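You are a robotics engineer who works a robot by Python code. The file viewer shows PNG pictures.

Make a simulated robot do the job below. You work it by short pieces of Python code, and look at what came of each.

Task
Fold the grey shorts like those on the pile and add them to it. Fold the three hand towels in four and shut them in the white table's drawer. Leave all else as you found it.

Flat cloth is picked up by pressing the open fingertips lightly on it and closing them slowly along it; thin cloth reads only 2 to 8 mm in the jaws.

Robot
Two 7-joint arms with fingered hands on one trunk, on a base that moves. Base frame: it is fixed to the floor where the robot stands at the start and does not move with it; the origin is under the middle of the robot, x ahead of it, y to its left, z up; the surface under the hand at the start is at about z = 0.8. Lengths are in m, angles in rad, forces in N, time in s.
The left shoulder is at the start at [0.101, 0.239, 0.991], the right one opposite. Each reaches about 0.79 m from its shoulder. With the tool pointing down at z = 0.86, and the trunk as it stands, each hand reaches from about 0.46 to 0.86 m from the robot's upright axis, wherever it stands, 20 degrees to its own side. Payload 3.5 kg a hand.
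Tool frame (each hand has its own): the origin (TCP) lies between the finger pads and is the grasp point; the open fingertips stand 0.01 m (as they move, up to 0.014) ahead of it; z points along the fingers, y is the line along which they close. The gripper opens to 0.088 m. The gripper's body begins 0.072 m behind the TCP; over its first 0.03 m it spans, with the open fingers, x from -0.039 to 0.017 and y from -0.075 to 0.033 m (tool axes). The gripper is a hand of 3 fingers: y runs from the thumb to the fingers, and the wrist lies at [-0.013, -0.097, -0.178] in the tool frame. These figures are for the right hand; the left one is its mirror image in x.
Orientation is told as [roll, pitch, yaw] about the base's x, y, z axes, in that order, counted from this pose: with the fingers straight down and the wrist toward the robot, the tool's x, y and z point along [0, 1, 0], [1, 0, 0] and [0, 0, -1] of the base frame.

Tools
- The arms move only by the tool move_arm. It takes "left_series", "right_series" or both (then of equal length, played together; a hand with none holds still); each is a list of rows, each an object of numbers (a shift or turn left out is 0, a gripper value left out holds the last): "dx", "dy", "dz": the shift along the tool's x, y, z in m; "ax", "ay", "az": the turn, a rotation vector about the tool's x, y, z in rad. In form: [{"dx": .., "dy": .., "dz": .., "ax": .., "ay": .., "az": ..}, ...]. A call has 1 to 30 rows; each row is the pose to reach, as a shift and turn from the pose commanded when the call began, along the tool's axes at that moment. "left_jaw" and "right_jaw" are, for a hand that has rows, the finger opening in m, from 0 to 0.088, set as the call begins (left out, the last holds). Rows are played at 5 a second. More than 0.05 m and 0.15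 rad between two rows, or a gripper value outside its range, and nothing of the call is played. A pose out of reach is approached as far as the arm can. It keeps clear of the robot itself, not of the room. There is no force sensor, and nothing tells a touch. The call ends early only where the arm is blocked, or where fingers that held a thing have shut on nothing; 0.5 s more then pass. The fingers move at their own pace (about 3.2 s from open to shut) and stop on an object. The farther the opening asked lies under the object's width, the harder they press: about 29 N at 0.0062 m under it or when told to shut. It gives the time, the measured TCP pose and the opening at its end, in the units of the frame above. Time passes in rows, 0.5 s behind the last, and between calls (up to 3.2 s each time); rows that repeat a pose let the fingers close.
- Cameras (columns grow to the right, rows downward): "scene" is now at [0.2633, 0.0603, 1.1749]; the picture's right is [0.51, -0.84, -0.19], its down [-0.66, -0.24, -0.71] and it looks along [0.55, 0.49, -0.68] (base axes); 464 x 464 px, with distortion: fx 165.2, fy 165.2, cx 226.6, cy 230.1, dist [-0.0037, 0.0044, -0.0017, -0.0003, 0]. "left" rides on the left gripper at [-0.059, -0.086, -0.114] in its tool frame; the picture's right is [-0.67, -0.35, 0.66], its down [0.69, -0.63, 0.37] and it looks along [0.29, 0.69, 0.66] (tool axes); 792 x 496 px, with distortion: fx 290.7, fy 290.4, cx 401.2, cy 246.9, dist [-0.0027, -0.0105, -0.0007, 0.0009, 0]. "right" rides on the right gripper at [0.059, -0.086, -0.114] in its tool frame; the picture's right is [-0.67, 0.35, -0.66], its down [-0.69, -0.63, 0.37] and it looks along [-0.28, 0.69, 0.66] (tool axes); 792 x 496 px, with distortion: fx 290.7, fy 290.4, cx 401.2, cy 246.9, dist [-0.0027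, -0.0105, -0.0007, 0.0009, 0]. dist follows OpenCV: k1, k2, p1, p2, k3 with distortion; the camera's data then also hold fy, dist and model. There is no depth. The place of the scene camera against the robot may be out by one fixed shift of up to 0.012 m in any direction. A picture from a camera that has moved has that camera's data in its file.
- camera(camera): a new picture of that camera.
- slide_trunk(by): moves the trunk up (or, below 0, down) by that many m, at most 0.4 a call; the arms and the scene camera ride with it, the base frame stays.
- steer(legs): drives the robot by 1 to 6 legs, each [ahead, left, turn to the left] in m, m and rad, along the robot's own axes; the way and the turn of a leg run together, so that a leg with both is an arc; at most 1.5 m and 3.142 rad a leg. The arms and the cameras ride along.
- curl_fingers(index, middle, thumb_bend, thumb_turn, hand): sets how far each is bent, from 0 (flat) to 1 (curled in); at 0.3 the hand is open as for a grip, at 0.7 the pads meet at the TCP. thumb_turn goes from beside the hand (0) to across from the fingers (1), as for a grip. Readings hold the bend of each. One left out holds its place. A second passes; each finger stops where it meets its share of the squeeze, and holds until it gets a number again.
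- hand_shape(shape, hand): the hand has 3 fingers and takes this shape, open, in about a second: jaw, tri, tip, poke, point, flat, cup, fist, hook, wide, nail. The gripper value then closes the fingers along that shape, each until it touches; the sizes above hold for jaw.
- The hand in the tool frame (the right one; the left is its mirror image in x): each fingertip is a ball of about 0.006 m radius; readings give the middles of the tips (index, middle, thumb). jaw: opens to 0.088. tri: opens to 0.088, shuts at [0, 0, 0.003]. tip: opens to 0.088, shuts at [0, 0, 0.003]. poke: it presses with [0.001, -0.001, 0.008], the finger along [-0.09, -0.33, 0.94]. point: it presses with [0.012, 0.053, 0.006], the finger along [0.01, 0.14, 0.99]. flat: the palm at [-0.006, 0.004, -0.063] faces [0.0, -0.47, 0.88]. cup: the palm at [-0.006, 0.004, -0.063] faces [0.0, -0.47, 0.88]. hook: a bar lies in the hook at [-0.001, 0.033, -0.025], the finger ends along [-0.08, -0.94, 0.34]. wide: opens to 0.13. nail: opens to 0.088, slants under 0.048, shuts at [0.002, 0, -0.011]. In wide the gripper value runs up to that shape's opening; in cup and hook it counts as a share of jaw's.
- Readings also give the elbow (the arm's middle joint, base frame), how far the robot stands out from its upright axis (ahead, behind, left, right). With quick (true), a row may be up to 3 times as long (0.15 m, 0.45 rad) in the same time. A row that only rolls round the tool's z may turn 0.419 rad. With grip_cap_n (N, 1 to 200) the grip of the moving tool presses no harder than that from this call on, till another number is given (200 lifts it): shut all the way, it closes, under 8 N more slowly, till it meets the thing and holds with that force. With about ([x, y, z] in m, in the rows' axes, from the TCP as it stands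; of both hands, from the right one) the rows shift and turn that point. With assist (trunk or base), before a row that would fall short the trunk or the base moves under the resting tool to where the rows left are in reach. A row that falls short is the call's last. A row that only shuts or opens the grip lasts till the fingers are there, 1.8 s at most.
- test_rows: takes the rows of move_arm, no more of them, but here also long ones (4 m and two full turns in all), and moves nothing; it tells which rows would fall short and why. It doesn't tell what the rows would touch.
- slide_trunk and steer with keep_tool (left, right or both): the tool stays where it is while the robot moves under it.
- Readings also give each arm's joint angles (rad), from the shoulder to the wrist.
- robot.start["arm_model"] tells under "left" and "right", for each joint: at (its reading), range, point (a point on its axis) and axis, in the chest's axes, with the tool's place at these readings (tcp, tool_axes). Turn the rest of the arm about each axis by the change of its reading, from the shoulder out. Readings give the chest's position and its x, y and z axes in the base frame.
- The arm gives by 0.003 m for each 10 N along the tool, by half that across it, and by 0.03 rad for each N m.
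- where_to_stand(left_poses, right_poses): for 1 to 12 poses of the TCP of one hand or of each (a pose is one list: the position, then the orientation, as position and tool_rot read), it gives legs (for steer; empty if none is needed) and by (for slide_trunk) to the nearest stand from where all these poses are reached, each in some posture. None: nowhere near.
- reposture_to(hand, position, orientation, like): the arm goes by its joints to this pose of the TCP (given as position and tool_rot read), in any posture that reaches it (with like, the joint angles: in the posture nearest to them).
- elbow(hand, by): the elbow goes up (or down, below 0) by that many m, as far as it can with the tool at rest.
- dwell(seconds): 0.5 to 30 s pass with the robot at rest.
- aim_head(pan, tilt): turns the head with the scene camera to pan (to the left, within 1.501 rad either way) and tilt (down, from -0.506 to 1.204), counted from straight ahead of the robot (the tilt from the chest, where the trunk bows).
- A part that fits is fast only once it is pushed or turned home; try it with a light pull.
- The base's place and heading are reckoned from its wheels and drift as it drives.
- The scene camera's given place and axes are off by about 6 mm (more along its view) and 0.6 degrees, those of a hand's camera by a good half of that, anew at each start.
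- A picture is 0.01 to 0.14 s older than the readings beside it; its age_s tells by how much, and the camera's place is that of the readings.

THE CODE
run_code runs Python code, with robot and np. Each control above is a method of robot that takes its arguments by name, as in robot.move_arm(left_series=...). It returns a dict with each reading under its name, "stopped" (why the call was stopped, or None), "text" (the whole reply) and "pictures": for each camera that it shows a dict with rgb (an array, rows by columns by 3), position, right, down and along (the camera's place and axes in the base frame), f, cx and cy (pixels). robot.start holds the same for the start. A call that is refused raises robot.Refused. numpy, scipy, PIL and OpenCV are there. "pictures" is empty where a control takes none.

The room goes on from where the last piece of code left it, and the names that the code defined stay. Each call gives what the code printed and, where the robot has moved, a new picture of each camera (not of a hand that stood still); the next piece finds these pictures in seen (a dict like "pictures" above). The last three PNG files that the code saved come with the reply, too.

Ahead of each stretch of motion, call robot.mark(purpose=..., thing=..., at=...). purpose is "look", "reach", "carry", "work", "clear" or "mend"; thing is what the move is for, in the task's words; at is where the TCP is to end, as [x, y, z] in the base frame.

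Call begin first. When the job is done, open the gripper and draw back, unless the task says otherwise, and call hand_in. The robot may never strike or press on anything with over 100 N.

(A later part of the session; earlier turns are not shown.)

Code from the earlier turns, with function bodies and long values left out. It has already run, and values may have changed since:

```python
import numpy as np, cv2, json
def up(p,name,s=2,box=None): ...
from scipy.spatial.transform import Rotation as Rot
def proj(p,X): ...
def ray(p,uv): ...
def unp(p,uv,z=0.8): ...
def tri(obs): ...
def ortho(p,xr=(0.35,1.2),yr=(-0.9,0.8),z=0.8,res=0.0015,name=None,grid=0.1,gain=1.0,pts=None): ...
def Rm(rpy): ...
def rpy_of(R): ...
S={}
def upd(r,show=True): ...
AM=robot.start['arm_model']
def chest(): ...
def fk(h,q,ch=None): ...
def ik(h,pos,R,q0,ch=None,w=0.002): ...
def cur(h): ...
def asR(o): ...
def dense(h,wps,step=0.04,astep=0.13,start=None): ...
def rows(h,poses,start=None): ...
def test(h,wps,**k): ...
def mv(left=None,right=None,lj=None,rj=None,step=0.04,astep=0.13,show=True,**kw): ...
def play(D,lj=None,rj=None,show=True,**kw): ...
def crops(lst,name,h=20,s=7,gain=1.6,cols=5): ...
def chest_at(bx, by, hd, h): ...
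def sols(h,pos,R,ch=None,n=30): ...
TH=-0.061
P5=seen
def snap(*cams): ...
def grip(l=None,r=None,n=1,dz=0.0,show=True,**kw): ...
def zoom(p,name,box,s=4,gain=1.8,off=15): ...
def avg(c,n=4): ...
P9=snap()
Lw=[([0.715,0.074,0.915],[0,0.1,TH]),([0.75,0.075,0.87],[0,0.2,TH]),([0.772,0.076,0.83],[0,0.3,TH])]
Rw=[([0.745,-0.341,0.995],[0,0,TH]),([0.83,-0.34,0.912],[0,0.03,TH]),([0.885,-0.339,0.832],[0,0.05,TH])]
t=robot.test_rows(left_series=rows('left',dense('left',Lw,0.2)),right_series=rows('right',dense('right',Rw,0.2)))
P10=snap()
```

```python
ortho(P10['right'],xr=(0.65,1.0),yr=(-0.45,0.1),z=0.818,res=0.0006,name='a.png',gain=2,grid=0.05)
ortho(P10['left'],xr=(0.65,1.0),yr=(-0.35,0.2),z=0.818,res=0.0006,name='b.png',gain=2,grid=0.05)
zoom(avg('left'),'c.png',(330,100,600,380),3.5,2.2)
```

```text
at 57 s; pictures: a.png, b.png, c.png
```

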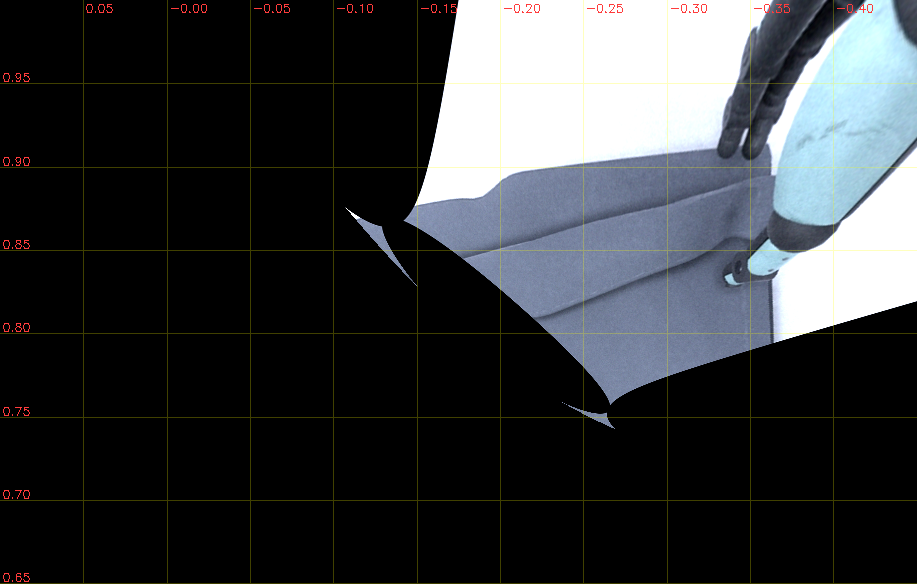

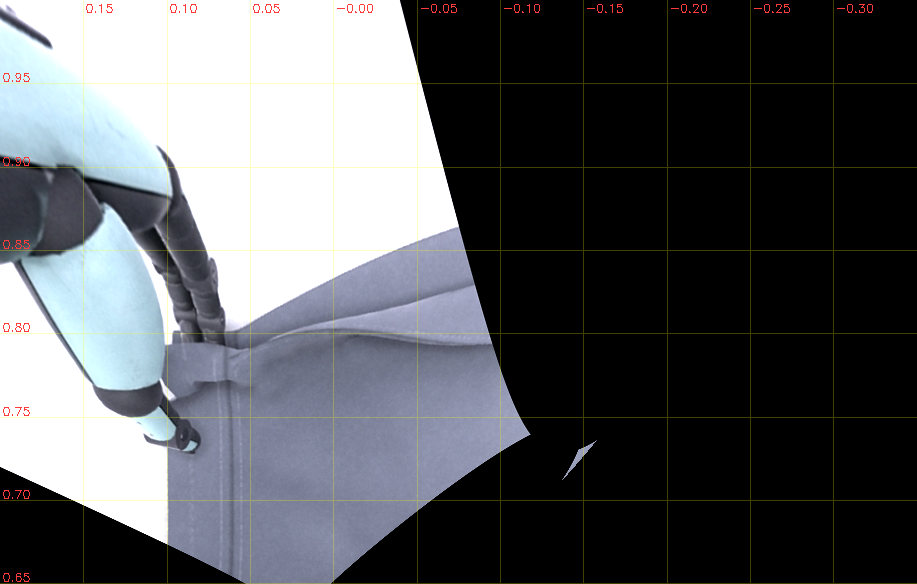

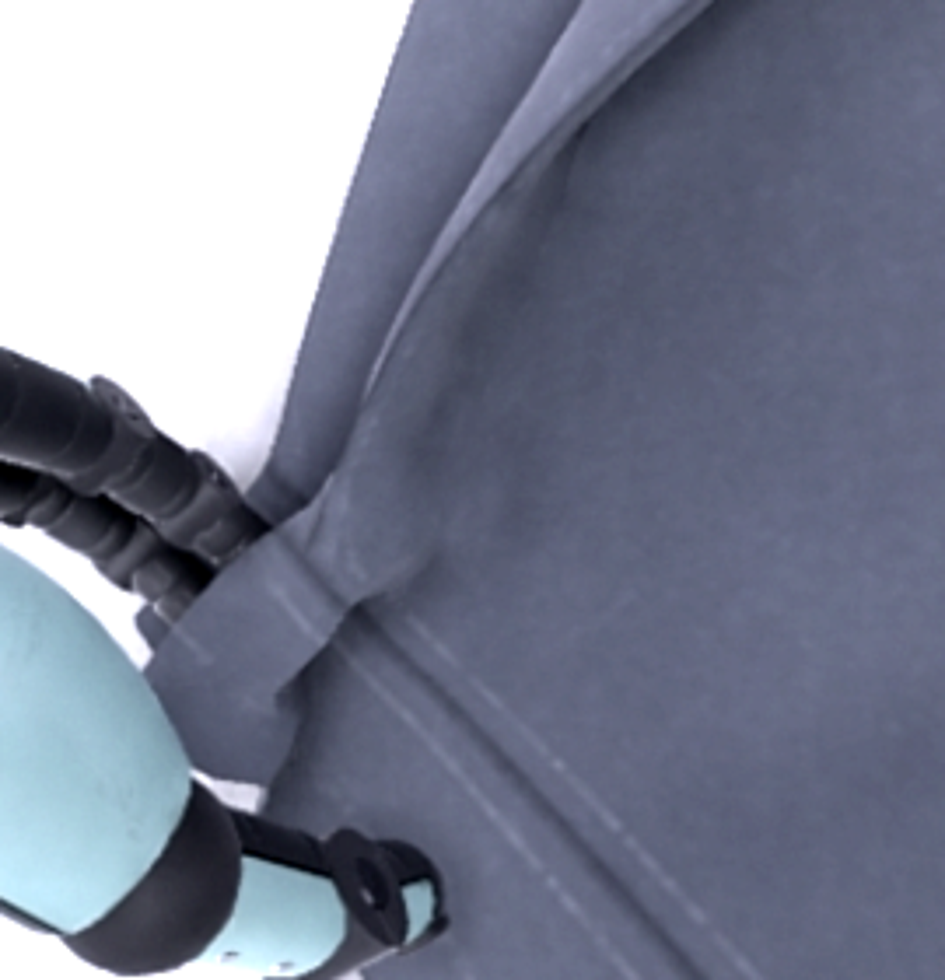

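```python
def at_tip(pt,rpy,tip=(0,-0.05,0.001)):
    R=Rm(rpy);return (np.array(pt)-R@np.array(tip),R)
robot.mark(purpose='work',thing='grey shorts',at=[0.95,-0.28,0.86])
o=[0,-0.45,TH]
Lw=[([0.785,0.072,0.845],[0,0.05,TH]),at_tip([0.755,0.045,0.828],[0,-0.25,TH]),at_tip([0.775,0.0,0.823],o),at_tip([0.81,-0.03,0.826],o),at_tip([0.86,-0.05,0.832],o)]
Rw=[([0.873,-0.33,0.845],[0,-0.15,TH]),at_tip([0.812,-0.305,0.822],[0,-0.35,TH]),at_tip([0.825,-0.29,0.817],o),at_tip([0.865,-0.285,0.822],o),at_tip([0.91,-0.28,0.834],o)]
def pair(Lw,Rw,step=0.02,astep=0.13):
    D={'left':[],'right':[]};s={'left':cur('left'),'right':cur('right')}
    for a,b in zip(Lw,Rw):
        st=a[2] if len(a)>2 else step
        n=max(len(dense('left',[a[:2]],st,astep,s['left'])),len(dense('right',[b[:2]],st,astep,s['right'])))
        for h,w in(('left',a),('right',b)):
            p,R=s[h];q=np.array(w[0],float);Q=R if w[1] is None else asR(w[1]);rv=Rot.from_matrix(Q@R.T).as_rotvec()
            D[h]+=[(p+(q-p)*i/n,Rot.from_rotvec(rv*i/n).as_matrix()@R) for i in range(1,n+1)];s[h]=(q,Q)
    return D
def tst(D):
    n=len(next(iter(D.values())));idx=sorted(set(np.linspace(0,n-1,min(n,30)).round().astype(int)))
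    t=robot.test_rows(**{h+'_series':rows(h,[D[h][i] for i in idx]) for h in D});ok='every row' in t['text']
    if not ok: print(t['text'])
    return ok
D=pair(Lw,Rw,0.015);print(len(D['left']))
if tst(D):
    play(D,0.088,0.088)
    P11=snap();ortho(P11['scene'],xr=(0.4,1.1),yr=(-0.75,0.3),z=0.808,res=0.001,name='a.png',gain=1.2)
```

```text
17
t 61.1 stopped None
  left [0.9038, -0.0523, 0.8549] [0.0, -0.45, -0.059] gap 0.0874 q [0.866, 0.475, -0.684, 1.326, 0.236, -1.011, 1.265] elb [0.513, 0.151, 0.975]
  right [0.9545, -0.2827, 0.8567] [-0.002, -0.45, -0.058] gap 0.0862 q [1.148, 0.246, -0.764, 0.764, 0.155, -0.778, 1.278] elb [0.529, -0.408, 1.023]
  base [0.2094, -0.157, -0.058] trunk [-0.238, 0.216] chest [0.2228, -0.1561, 1.1621] [0.9901, -0.0575, -0.1279] out [0.8, 0.26, 0.4, 0.31]
at 61 s; pictures: scene, right, left, a.png
```

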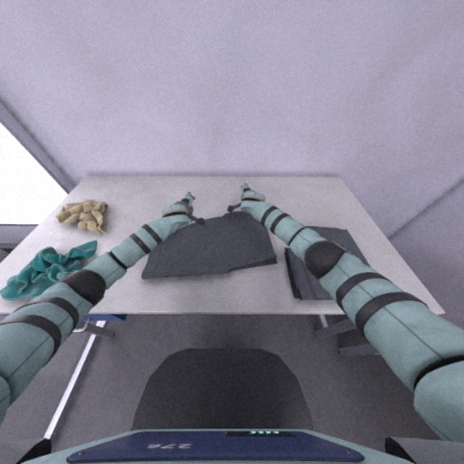

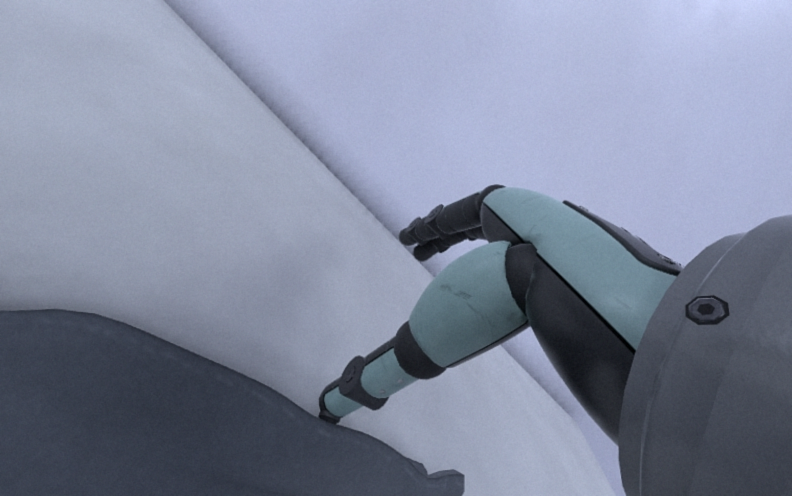

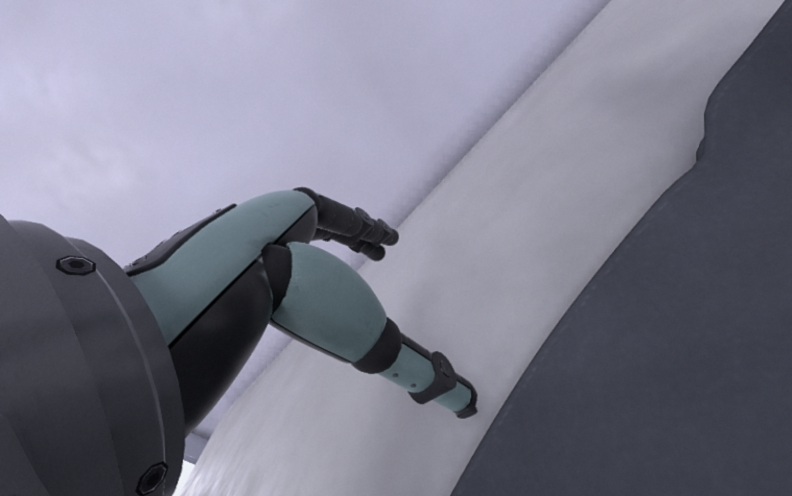

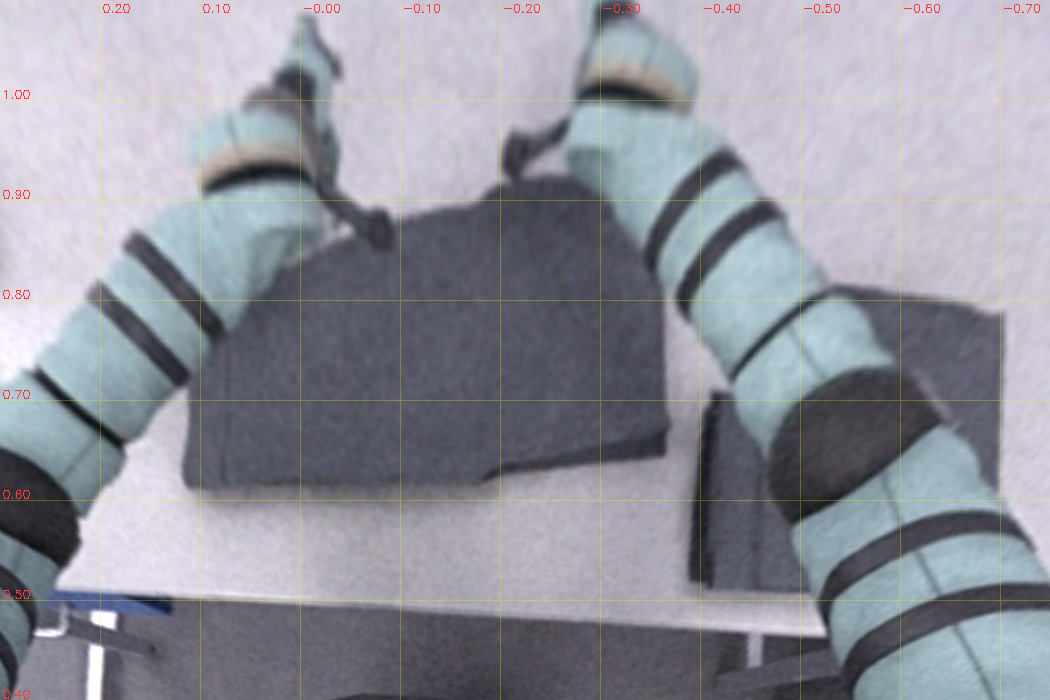

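```python
def chest_from(bx,by,hd,dh=0):
    c,C=chest();b=S['robot x, y, heading'];Rz0=Rot.from_euler('z',b[2]).as_matrix();Rz=Rot.from_euler('z',hd).as_matrix()
    loc=Rz0.T@(c-np.array([b[0],b[1],0]))+np.array([-0.33*dh,0,1.05*dh])
    return np.array([bx,by,0])+Rz@loc,Rz@Rot.from_euler('y',-1.0*dh).as_matrix()@Rz0.T@C
def chk(h,poses,ch,q0=None):
    q=np.array(S[h+'_joint angles']) if q0 is None else q0;lo,hi=np.array(AM[h]['range']).T
    for p,o in poses:
        q,e,a=ik(h,np.array(p),asR(o),q,ch)
        print(' ',h,np.round(p,3),'err %.3f %.2f'%(e,a),'marg %.2f'%np.min(np.minimum(q-lo,hi-q)),q.round(2),'elb',fk(h,q,ch)[2][3].round(2))
    return q
H=np.pi/2
for st in[(0.25,-0.22,-0.061),(0.24,-0.25,-0.25)]:
    print(st);ch=chest_from(*st)
    ql=chk('left',[([0.86,-0.1,0.9],[0,0,-0.7]),([0.86,-0.17,0.815],[0,0,-H+.1]),([0.84,-0.17,1.12],[0,0,-H+.1])],ch)
    qr=chk('right',[([0.75,-0.25,0.9],[0,0,0.7]),([0.655,-0.17,0.815],[0,0,H-.1]),([0.635,-0.17,1.12],[0,0,H-.1])],ch)
for st in[(0.2,-0.5,-0.35),(0.2,-0.48,-0.5)]:
    print(st);ch=chest_from(*st)
    chk('left',[([0.76,-0.43,1.11],[0,0,-H+.02]),([0.75,-0.68,0.85],[0,0,-H+.02])],ch,ql)
    chk('right',[([0.555,-0.42,1.11],[0,0,H-.18]),([0.545,-0.67,0.85],[0,0,H-.18])],ch,qr)
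```

```text
(0.25, -0.22, -0.061)
  left [ 0.86 -0.1   0.9 ] err 0.000 0.00 marg 1.04 [ 0.94  0.69 -0.58  1.48  1.38 -1.38  0.42] elb [0.57 0.14 1.02]
  left [ 0.86  -0.17   0.815] err 0.000 0.00 marg 0.73 [ 1.08  0.32 -0.47  0.78  1.69 -1.51 -0.71] elb [0.59 0.03 1.02]
  left [ 0.84 -0.17  1.12] err 0.000 0.00 marg 0.62 [ 1.5   0.64 -0.59  1.11  2.24 -1.94 -0.02] elb [0.63 0.07 1.17]
  right [ 0.75 -0.25  0.9 ] err 0.000 0.00 marg 0.73 [ 1.17  0.64 -1.05  1.78  1.25 -1.31  0.95] elb [ 0.56 -0.58  1.06]
  right [ 0.655 -0.17   0.815] err 0.000 0.00 marg 0.84 [ 1.04  0.44 -1.14  1.66  1.46 -1.14  0.05] elb [ 0.55 -0.53  1.  ]
  right [ 0.635 -0.17   1.12 ] err 0.000 0.00 marg 0.67 [ 1.69  0.65 -0.96  1.85  2.13 -1.44  0.47] elb [ 0.6  -0.54  1.21]
(0.24, -0.25, -0.25)
  left [ 0.86 -0.1   0.9 ] err 0.000 0.00 marg 0.87 [ 0.7   1.01 -0.45  1.64  1.47 -1.3   0.42] elb [0.57 0.15 1.04]
  left [ 0.86  -0.17   0.815] err 0.000 0.00 marg 1.05 [ 0.84  0.64 -0.41  1.1   1.8  -1.51 -0.6 ] elb [0.6  0.05 1.  ]
  left [ 0.84 -0.17  1.12] err 0.000 0.00 marg 0.50 [ 1.32  1.01 -0.54  1.35  2.36 -1.9   0.02] elb [0.64 0.08 1.16]
  right [ 0.75 -0.25  0.9 ] err 0.000 0.00 marg 0.65 [ 1.22  0.25 -0.98  1.45  1.23 -1.36  0.74] elb [ 0.52 -0.55  1.04]
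  right [ 0.655 -0.17   0.815] err 0.000 0.00 marg 0.46 [ 1.07  0.05 -1.04  1.31  1.49 -1.28 -0.15] elb [ 0.49 -0.5   0.99]
  right [ 0.635 -0.17   1.12 ] err 0.000 0.00 marg 0.66 [ 1.71  0.26 -0.87  1.53  2.09 -1.58  0.36] elb [ 0.55 -0.52  1.19]
(0.2, -0.5, -0.35)
  left [ 0.76 -0.43  1.11] err 0.000 0.00 marg 0.44 [ 1.13  1.21 -0.44  1.64  2.42 -1.83  0.06] elb [ 0.6  -0.14  1.15]
  left [ 0.75 -0.68  0.85] err 0.000 0.00 marg 0.84 [ 1.1   0.44 -0.8   1.17  1.61 -1.25 -0.17] elb [ 0.61 -0.34  1.02]
  right [ 0.555 -0.42   1.11 ] err 0.000 0.00 marg 0.60 [ 1.73  0.2  -0.92  1.64  2.01 -1.52  0.5 ] elb [ 0.49 -0.78  1.19]
  right [ 0.545 -0.67   0.85 ] err 0.000 0.00 marg 0.60 [ 0.88  0.73 -0.92  1.91  1.79 -1.37 -0.24] elb [ 0.33 -0.96  1.01]
(0.2, -0.48, -0.5)
  left [ 0.76 -0.43  1.11] err 0.000 0.00 marg 0.42 [ 0.9   1.4  -0.28  1.76  2.44 -1.74  0.08] elb [ 0.62 -0.13  1.16]
  left [ 0.75 -0.68  0.85] err 0.000 0.00 marg 0.98 [ 0.98  0.57 -0.71  1.33  1.55 -1.28 -0.05] elb [ 0.63 -0.33  1.01]
  right [ 0.555 -0.42   1.11 ] err 0.000 0.00 marg 0.49 [ 1.76  0.09 -0.9   1.55  2.07 -1.54  0.36] elb [ 0.45 -0.77  1.19]
  right [ 0.545 -0.67   0.85 ] err 0.000 0.00 marg 0.76 [ 0.96  0.58 -0.93  1.75  1.87 -1.47 -0.35] elb [ 0.3  -0.92  1.  ]
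at 61 s; pictures: none, as the robot has not moved
```

```python
def leg_to(x,y,hd):
    b=S['robot x, y, heading'];d=np.array([x-b[0],y-b[1]]);dth=(hd-b[2]+np.pi)%(2*np.pi)-np.pi
    # arc: constant body velocity
    a=b[2]+dth/2;k=1 if abs(dth)<1e-4 else (dth/2)/np.sin(dth/2)
    return [float(k*(d[0]*np.cos(a)+d[1]*np.sin(a))),float(k*(-d[0]*np.sin(a)+d[1]*np.cos(a))),float(dth)]
def before(st,p,o):
    # pose now that becomes (p,o) after the base has gone to st
    b=S['robot x, y, heading'];Rz=Rot.from_euler('z',b[2]-st[2]).as_matrix()
    return (np.array([b[0],b[1],0])+Rz@(np.array(p)-np.array([st[0],st[1],0])),Rz@asR(o))
st=(0.24,-0.24,-0.2)
robot.mark(purpose='reach',thing='grey shorts',at=[0.86,-0.17,0.9])
L1=before(st,[0.86,-0.16,0.91],[0,0,-H+0.08]);R1=before(st,[0.655,-0.18,0.91],[0,0,H-0.08])
print(L1[0],R1[0])
D=pair([([0.885,-0.02,0.9],[0,-0.25,-0.55]),L1],[([0.87,-0.26,0.91],[0,-0.25,0.45]),R1],0.04)
if tst(D):
    play(D,0.068,0.068,show=False)
    upd(robot.steer(legs=[leg_to(*st)]))
    P12=snap();ortho(P12['scene'],xr=(0.4,1.1),yr=(-0.75,0.3),z=0.808,res=0.001,name='a.png',gain=1.2)
    ortho(P12['left'],xr=(0.5,1.0),yr=(-0.75,0.15),z=0.81,res=0.001,name='b.png',gain=1.5)
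    ortho(P12['right'],xr=(0.5,1.0),yr=(-0.45,0.25),z=0.81,res=0.001,name='c.png',gain=1.5)
```

```text
[0.8118378  0.00993922 0.91      ] [ 0.6117316  -0.03887175  0.91      ]
t 66.5 stopped None
  left [0.8577, -0.1661, 0.9101] [-0.002, -0.003, -1.492] gap 0.0653 q [1.143, 0.887, -0.869, 1.218, 2.162, -1.368, -0.515] elb [0.621, 0.093, 1.092]
  right [0.6517, -0.1852, 0.9101] [-0.002, -0.002, 1.487] gap 0.0683 q [1.319, 0.321, -1.129, 1.599, 1.712, -1.244, 0.079] elb [0.537, -0.545, 1.067]
  base [0.2391, -0.2429, -0.205] trunk [-0.238, 0.216] chest [0.2508, -0.2447, 1.1618] [0.9714, -0.1999, -0.1282] out [0.63, 0.25, 0.48, 0.31]
at 66 s; pictures: scene, right, left, a.png, b.png, c.png
```

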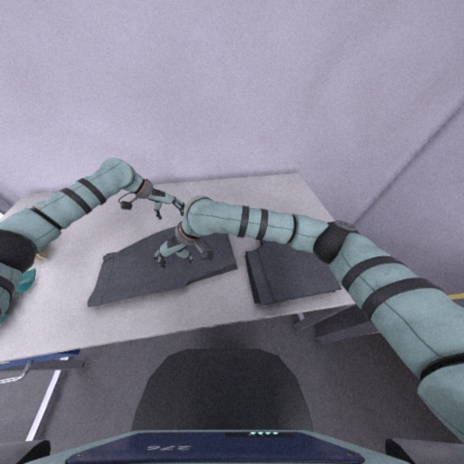

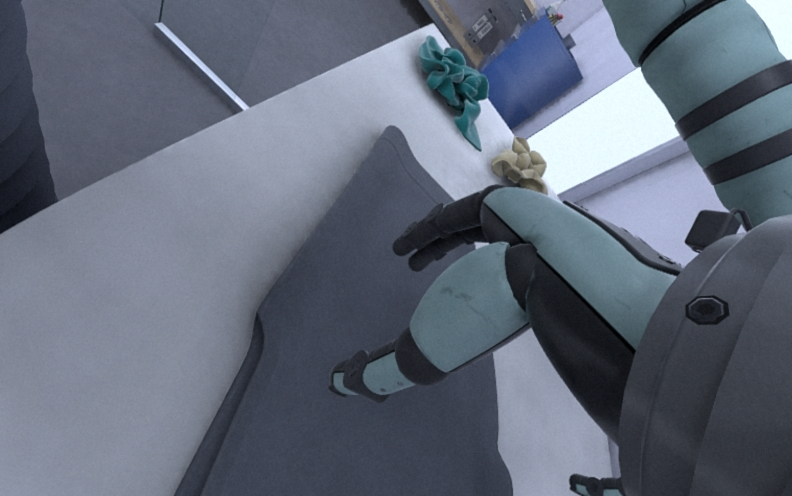

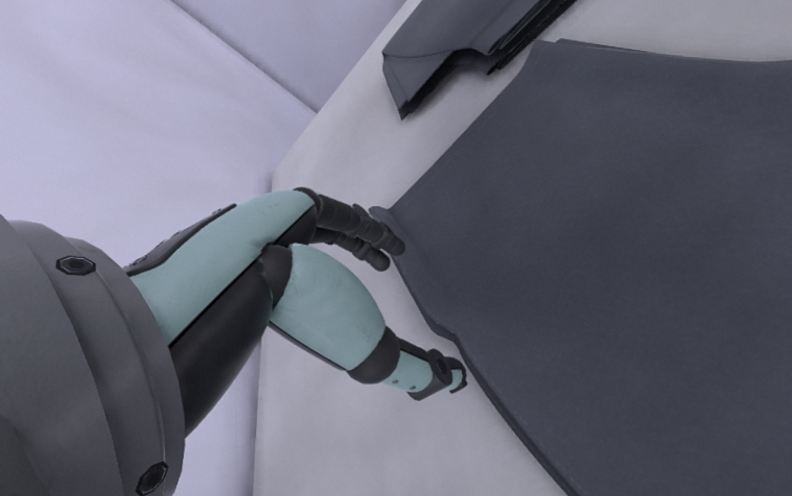

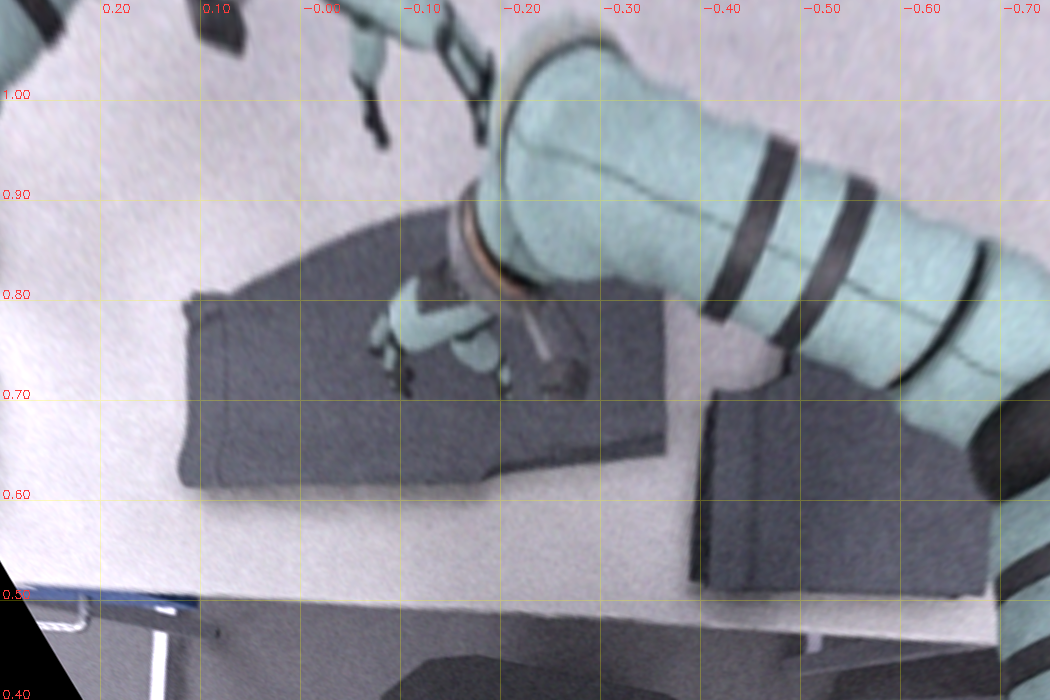

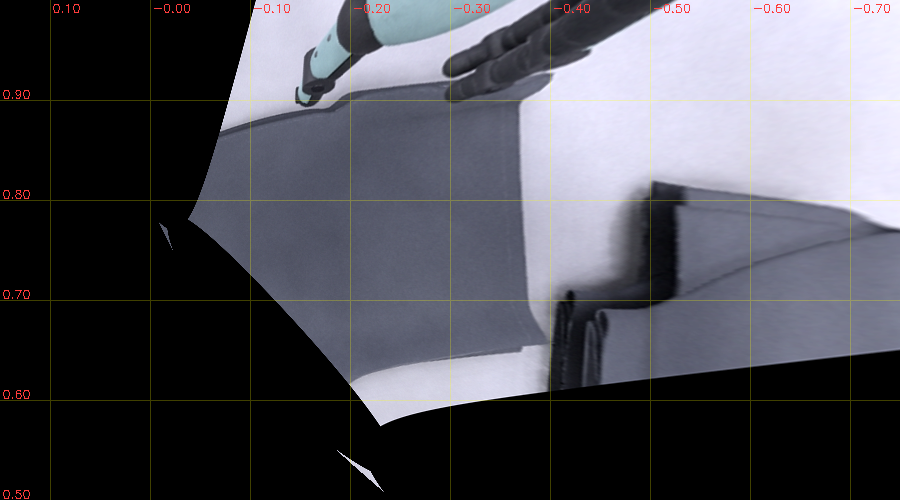

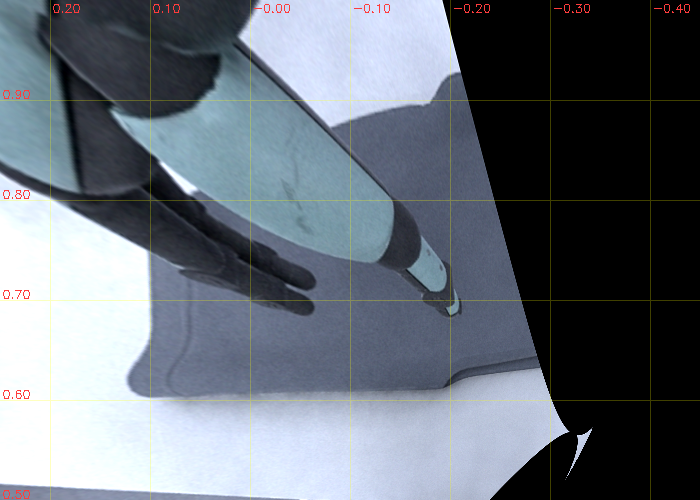

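```python
zoom(avg('left'),'a.png',(360,0,600,140),5,2.5)
oL=[0,0,-H+0.05];oR=[0,0,H-0.02]
oL=Rm(oL)@Rot.from_euler('x',0).as_matrix()
def thumb_down(o,a=0.025):
    # tilt about the tool's x so the thumb side is lower
    return asR(o)@Rot.from_rotvec([-a,0,0]).as_matrix()
oL=thumb_down([0,0,-H+0.05]);oR=thumb_down([0,0,H-0.0])
print((oL@np.array([0,-0.04,0])).round(4))
robot.mark(purpose='reach',thing='grey shorts',at=[0.853,-0.172,0.81])
D=pair([([0.853,-0.172,0.83],oL,0.03),([0.853,-0.172,0.810],oL,0.007)],[([0.655,-0.176,0.83],oR),([0.655,-0.176,0.810],oR)])
if tst(D): play(D)
```

```text
[-0.002   0.0399 -0.001 ]
t 68.1 stopped None
  left [0.8526, -0.1717, 0.8127] [0.005, -0.023, -1.517] gap 0.0651 q [1.014, 0.735, -0.845, 1.042, 2.072, -1.258, -0.756] elb [0.61, 0.068, 1.039]
  right [0.6542, -0.1753, 0.813] [0.0, -0.021, 1.571] gap 0.0679 q [1.15, 0.199, -1.169, 1.36, 1.66, -1.136, -0.272] elb [0.514, -0.519, 1.011]
  base [0.239, -0.2426, -0.205] trunk [-0.238, 0.216] chest [0.2484, -0.2443, 1.1621] [0.9717, -0.1998, -0.1259] out [0.63, 0.25, 0.45, 0.3]
at 68 s; pictures: scene, right, left, a.png
```

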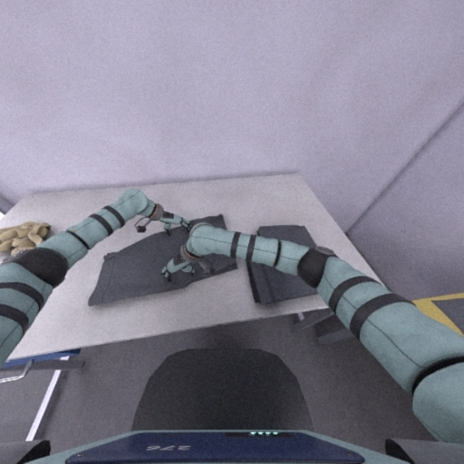

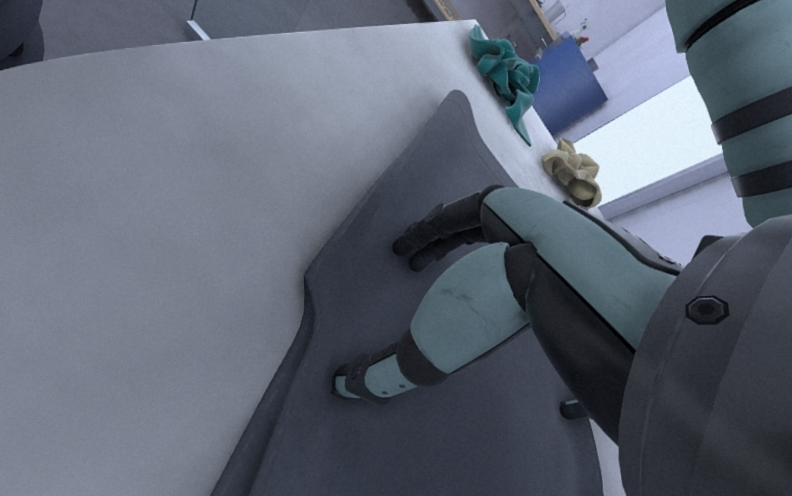

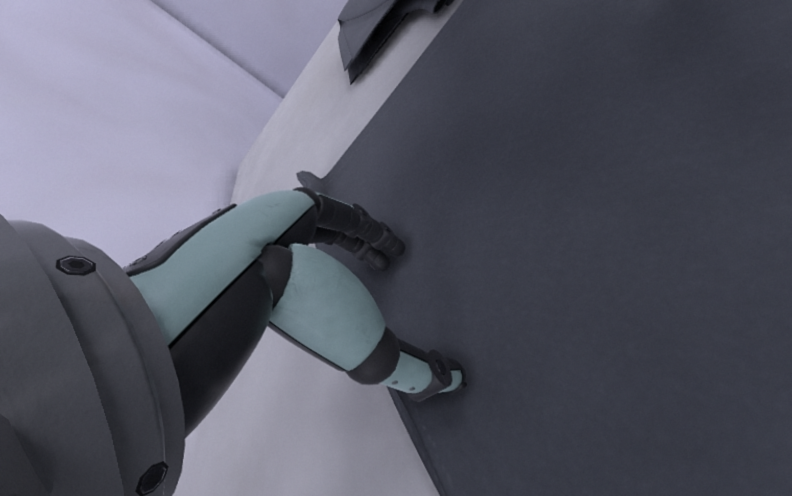

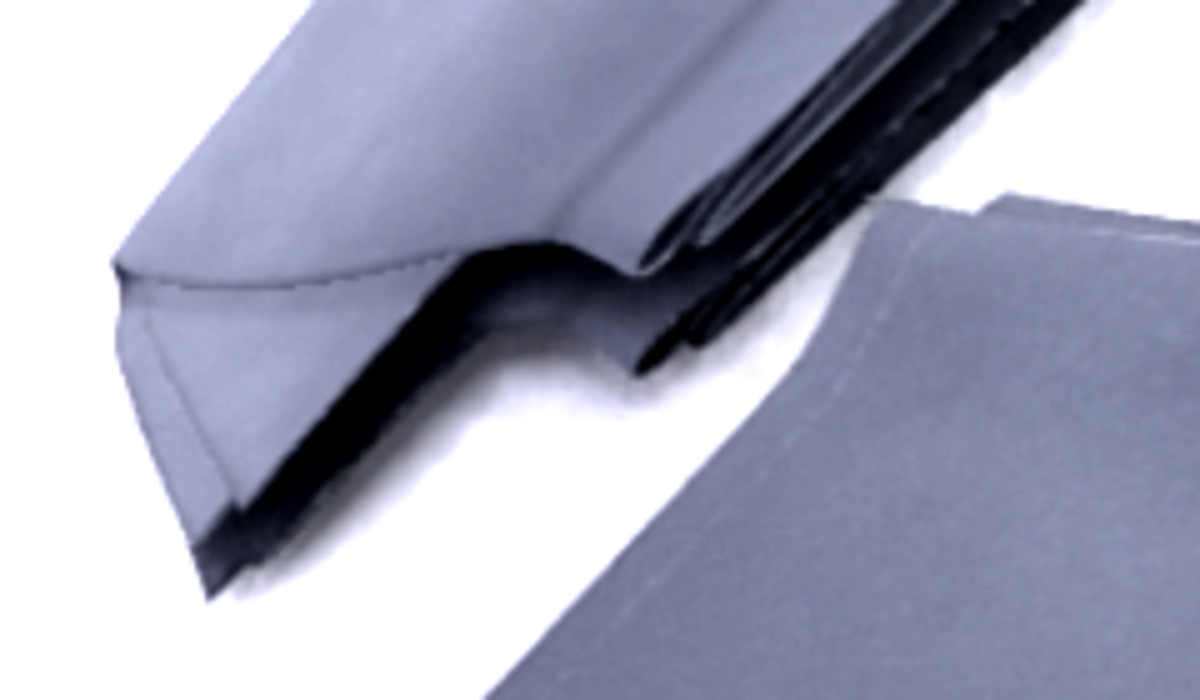

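```python
grip(0,0,n=13,dz=0.0015)
print(S['left_fingertips'],S['right_fingertips'])
robot.mark(purpose='carry',thing='grey shorts',at=[0.853,-0.172,0.9])
play(pair([([0.853,-0.172,0.835],None,0.01),([0.853,-0.172,0.9],None,0.025)],[([0.655,-0.176,0.835],None),([0.655,-0.176,0.9],None)]))
print(S['left_fingertips'],S['right_fingertips'])
```

```text
t 74.2 stopped None
  left [0.8525, -0.1715, 0.8128] [0.005, -0.021, -1.517] gap 0.0 q [1.014, 0.733, -0.845, 1.04, 2.072, -1.26, -0.756] elb [0.61, 0.068, 1.039]
  right [0.655, -0.1761, 0.8133] [-0.002, -0.021, 1.571] gap 0.0 q [1.15, 0.201, -1.168, 1.356, 1.662, -1.138, -0.276] elb [0.514, -0.52, 1.011]
  base [0.239, -0.2426, -0.205] trunk [-0.238, 0.216] chest [0.2479, -0.2442, 1.1619] [0.9718, -0.1998, -0.1256] out [0.63, 0.25, 0.45, 0.3]
[[-0.0042, -0.0022, 0.0017], [0.0089, -0.004, 0.0016], [-0.0007, -0.0193, 0.0026]] [[0.0051, -0.0048, 0.0014], [-0.0088, -0.0032, 0.0024], [-0.0022, -0.0219, 0.0016]]
t 76.5 stopped None
  left [0.854, -0.1722, 0.8958] [0.002, -0.024, -1.515] gap 0.0 q [1.112, 0.859, -0.855, 1.21, 2.149, -1.346, -0.564] elb [0.618, 0.09, 1.082]
  right [0.6559, -0.1763, 0.895] [0.002, -0.023, 1.571] gap 0.0 q [1.288, 0.274, -1.119, 1.506, 1.768, -1.239, -0.096] elb [0.534, -0.5331, 1.056]
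  base [0.239, -0.2426, -0.205] trunk [-0.238, 0.216] chest [0.2507, -0.2437, 1.1624] [0.9715, -0.1998, -0.1275] out [0.63, 0.25, 0.48, 0.31]
  OFF left [ 0.001  -0.0002 -0.0042] 0.005
  OFF right [ 0.0009 -0.0003 -0.005 ] 0.004
[[-0.0042, -0.0022, 0.0017], [0.0089, -0.004, 0.0016], [-0.0007, -0.0193, 0.0026]] [[0.0051, -0.0048, 0.0014], [-0.0088, -0.0032, 0.0024], [-0.0025, -0.0195, 0.0022]]
at 77 s; pictures: scene, right, left
```

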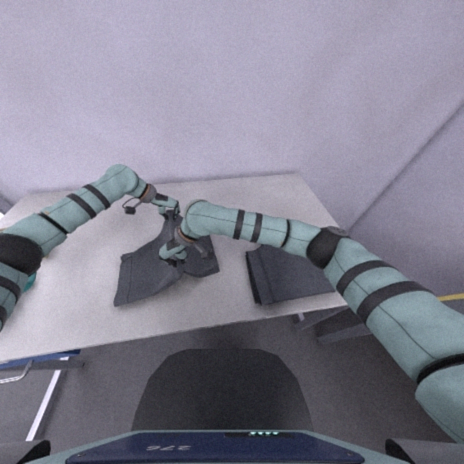

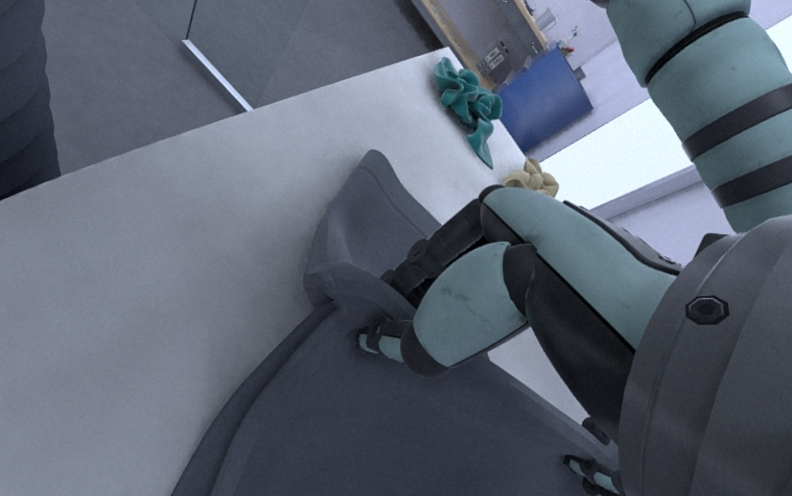

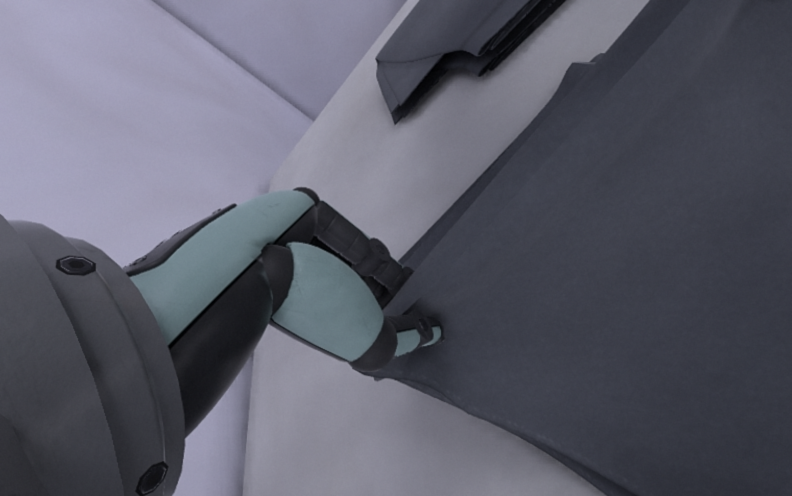

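```python
st=(0.19,-0.49,-0.38)
def yawed(R,a): return Rot.from_euler('z',a).as_matrix()@R
oL2=yawed(oL,-0.055);oR2=yawed(oR,-0.055)
def tilt_y(R,a): return Rot.from_euler('x',a).as_matrix()@R   # a>0: fingers point toward +y
ch=chest_from(*st)
chk('left',[([0.743,-0.392,1.11],oL2),([0.74,-0.56,0.95],tilt_y(oL2,0.2)),([0.737,-0.665,0.85],tilt_y(oL2,0.5))],ch)
chk('right',[([0.545,-0.385,1.11],oR2),([0.542,-0.55,0.95],tilt_y(oR2,0.2)),([0.539,-0.658,0.85],tilt_y(oR2,0.5))],ch)
L1=before(st,[0.743,-0.372,1.115],oL2);R1=before(st,[0.545,-0.365,1.115],oR2);print(L1[0],R1[0])
robot.mark(purpose='carry',thing='grey shorts',at=[0.743,-0.372,1.115])
D=pair([([0.848,-0.15,1.04],None),L1],[([0.65,-0.155,1.04],None),R1],0.025)
if tst(D):
    play(D)
```

```text
left [ 0.743 -0.392  1.11 ] err 0.000 0.00 marg 0.27 [ 1.2   1.5  -0.73  1.69  2.59 -1.55 -0.23] elb [ 0.56 -0.09  1.21]
  left [ 0.74 -0.56  0.95] err 0.000 0.00 marg 0.87 [ 1.29  0.92 -1.02  1.55  1.99 -1.41  0.04] elb [ 0.63 -0.23  1.13]
  left [ 0.737 -0.665  0.85 ] err 0.000 0.00 marg 0.73 [ 1.43  0.32 -1.21  0.83  1.87 -1.52  0.01] elb [ 0.61 -0.41  1.1 ]
  right [ 0.545 -0.385  1.11 ] err 0.000 0.00 marg 0.54 [ 1.82  0.14 -0.98  1.51  2.11 -1.4   0.25] elb [ 0.47 -0.75  1.21]
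  right [ 0.542 -0.55   0.95 ] err 0.000 0.00 marg 0.63 [ 1.12  0.54 -0.94  1.88  1.96 -1.27 -0.2 ] elb [ 0.38 -0.91  1.04]
  right [ 0.539 -0.658  0.85 ] err 0.000 0.00 marg 0.55 [ 0.67  0.59 -0.68  1.6   2.32 -1.44 -0.87] elb [ 0.27 -0.92  0.95]
[ 0.76300902 -0.03012047  1.115     ] [ 0.5668144  -0.05770079  1.115     ]
t 79.6 stopped None
  left [0.7628, -0.0287, 1.1153] [-0.005, -0.028, -1.407] gap 0.0 q [1.145, 1.536, -0.656, 1.684, 2.641, -1.604, -0.239] elb [0.525, 0.2199, 1.209]
  right [0.5659, -0.0578, 1.1151] [-0.002, -0.023, 1.689] gap 0.0 q [1.855, 0.094, -0.977, 1.466, 2.107, -1.398, 0.267] elb [0.556, -0.434, 1.213]
  base [0.239, -0.2426, -0.205] trunk [-0.238, 0.216] chest [0.2494, -0.2416, 1.1624] [0.9716, -0.2001, -0.1261] out [0.5, 0.25, 0.58, 0.31]
at 80 s; pictures: scene, right, left
```

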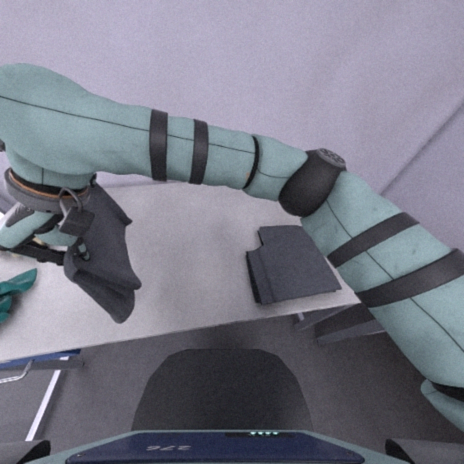

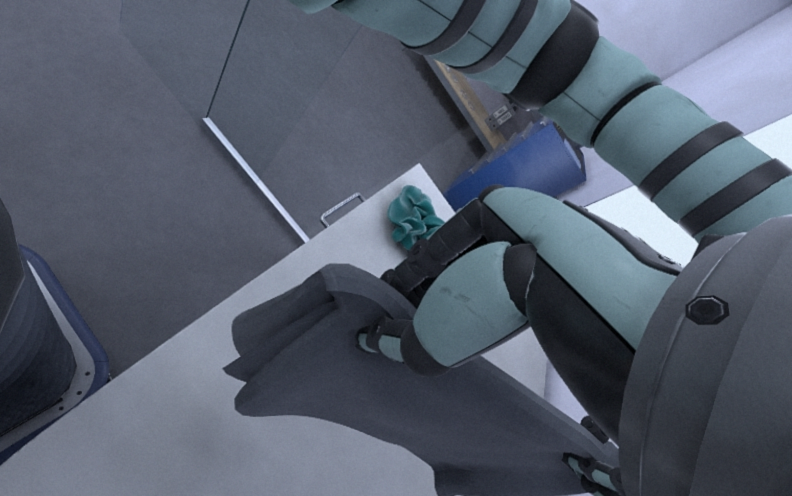

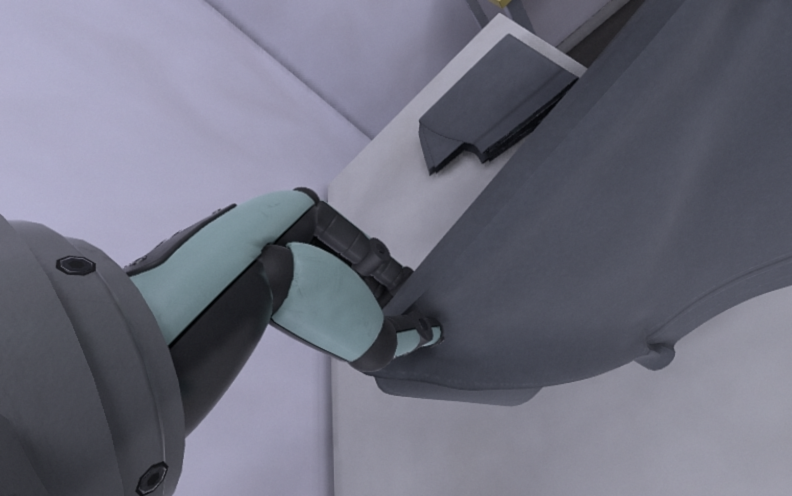

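```python
P13=seen
print('glass rail',unp(P13['right'],[(206,120),(307,241)],0.02).tolist(),unp(P5['scene'],[(59,447),(110,308)],0.02).tolist())
upd(robot.steer(legs=[leg_to(*st)]))
P14=snap();ortho(P14['scene'],xr=(0.4,0.95),yr=(-0.9,-0.2),z=0.825,res=0.001,name='a.png',gain=1.2)
ortho(P14['left'],xr=(0.4,0.95),yr=(-0.9,-0.2),z=0.825,res=0.001,name='b.png',gain=1.5)
ortho(P14['right'],xr=(0.4,0.95),yr=(-0.9,-0.2),z=0.825,res=0.001,name='c.png',gain=1.5)
```

```text
glass rail [[-0.2043, 0.7487, 0.02], [0.4911, 0.7161, 0.02]] [[0.0209, 0.7721, 0.02], [0.7556, 0.8345, 0.02]]
t 85.3 stopped None
  left [0.7458, -0.3711, 1.1148] [-0.007, -0.026, -1.585] gap 0.0 q [1.143, 1.536, -0.656, 1.682, 2.642, -1.604, -0.241] elb [0.555, -0.083, 1.209]
  right [0.5464, -0.3644, 1.115] [0.0, -0.024, 1.511] gap 0.0 q [1.855, 0.093, -0.977, 1.466, 2.105, -1.396, 0.269] elb [0.47, -0.731, 1.213]
  base [0.1902, -0.4866, -0.382] trunk [-0.239, 0.216] chest [0.2028, -0.4906, 1.1624] [0.921, -0.3682, -0.1269] out [0.5, 0.26, 0.58, 0.31]
at 86 s; pictures: scene, right, left, a.png, b.png, c.png
```

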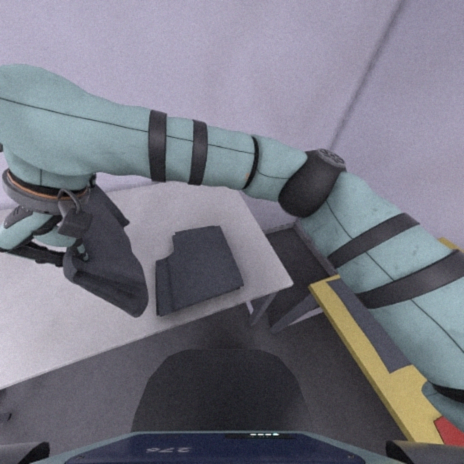

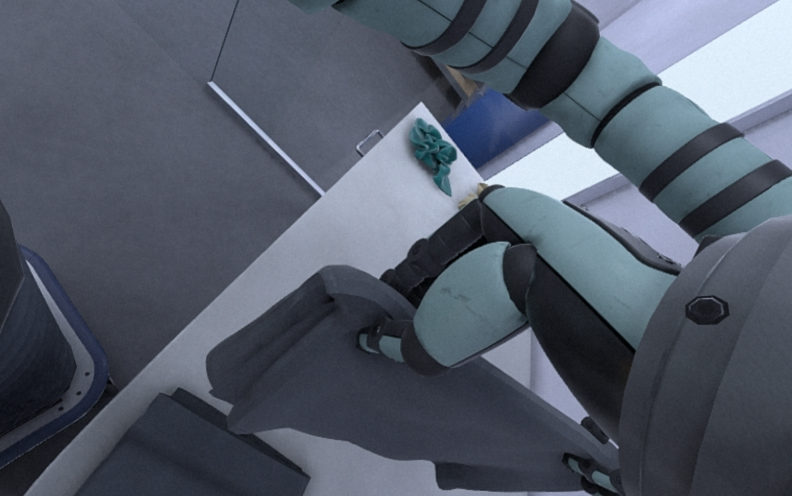

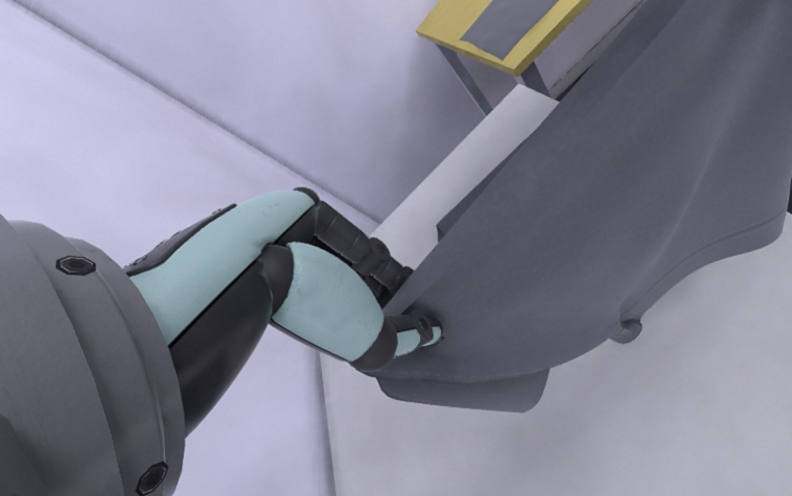

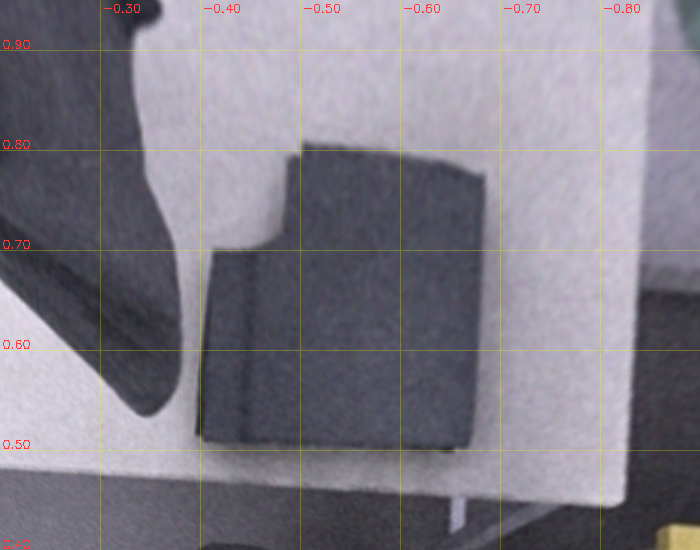

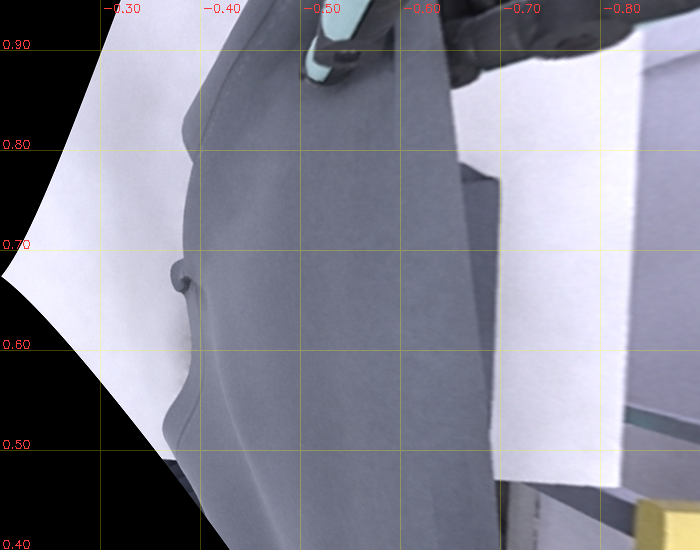

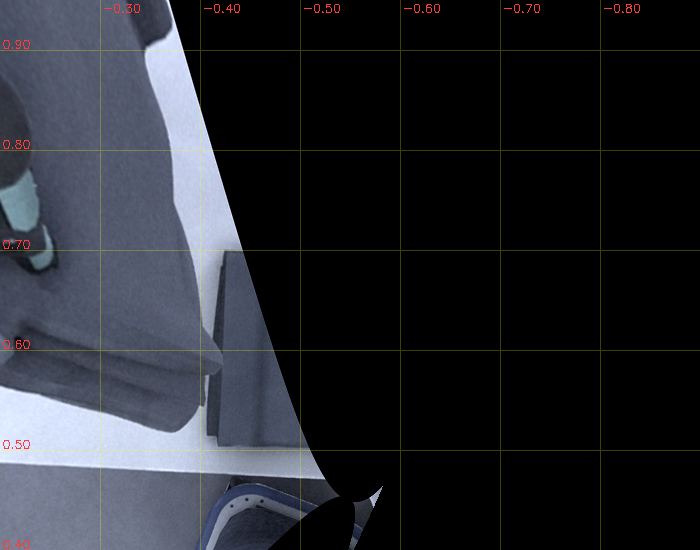

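```python
def pinch_at(pt,R,off=-0.011): return (np.array(pt)-R@np.array([0,off,0]),R)
oL3=yawed(oL,-0.08);oR3=yawed(oR,-0.04)
path=[(-0.388,1.08,0.0),(-0.475,0.992,0.1),(-0.56,0.92,0.3),(-0.65,0.856,0.5)]
Lw=[pinch_at([0.746+0.02*(y+0.39),y-0.007,z],tilt_y(oL3,t)) for y,z,t in path]
Rw=[pinch_at([0.547+0.02*(y+0.39),y,z],tilt_y(oR3,t)) for y,z,t in path]
robot.mark(purpose='carry',thing='grey shorts',at=Rw[-1][0].tolist())
D=pair(Lw,Rw,0.02);print(len(D['left']))
if tst(D):
    play(D)
    P15=snap();ortho(P15['scene'],xr=(0.4,0.95),yr=(-0.9,-0.2),z=0.835,res=0.001,name='a.png',gain=1.2)
```

```text
22
t 90.7 stopped None
  left [0.7404, -0.6676, 0.8516] [-0.012, 0.471, -1.604] gap 0.0 q [1.424, 0.314, -1.176, 0.824, 1.864, -1.546, -0.012] elb [0.61, -0.414, 1.097]
  right [0.5418, -0.6406, 0.862] [0.023, -0.524, 1.524] gap 0.0 q [0.74, 0.637, -0.778, 1.655, 2.332, -1.326, -0.89] elb [0.285, -0.929, 0.969]
  base [0.1902, -0.4864, -0.382] trunk [-0.239, 0.216] chest [0.2023, -0.4922, 1.1625] [0.9211, -0.3679, -0.127] out [0.64, 0.26, 0.31, 0.45]
at 91 s; pictures: scene, right, left, a.png
```

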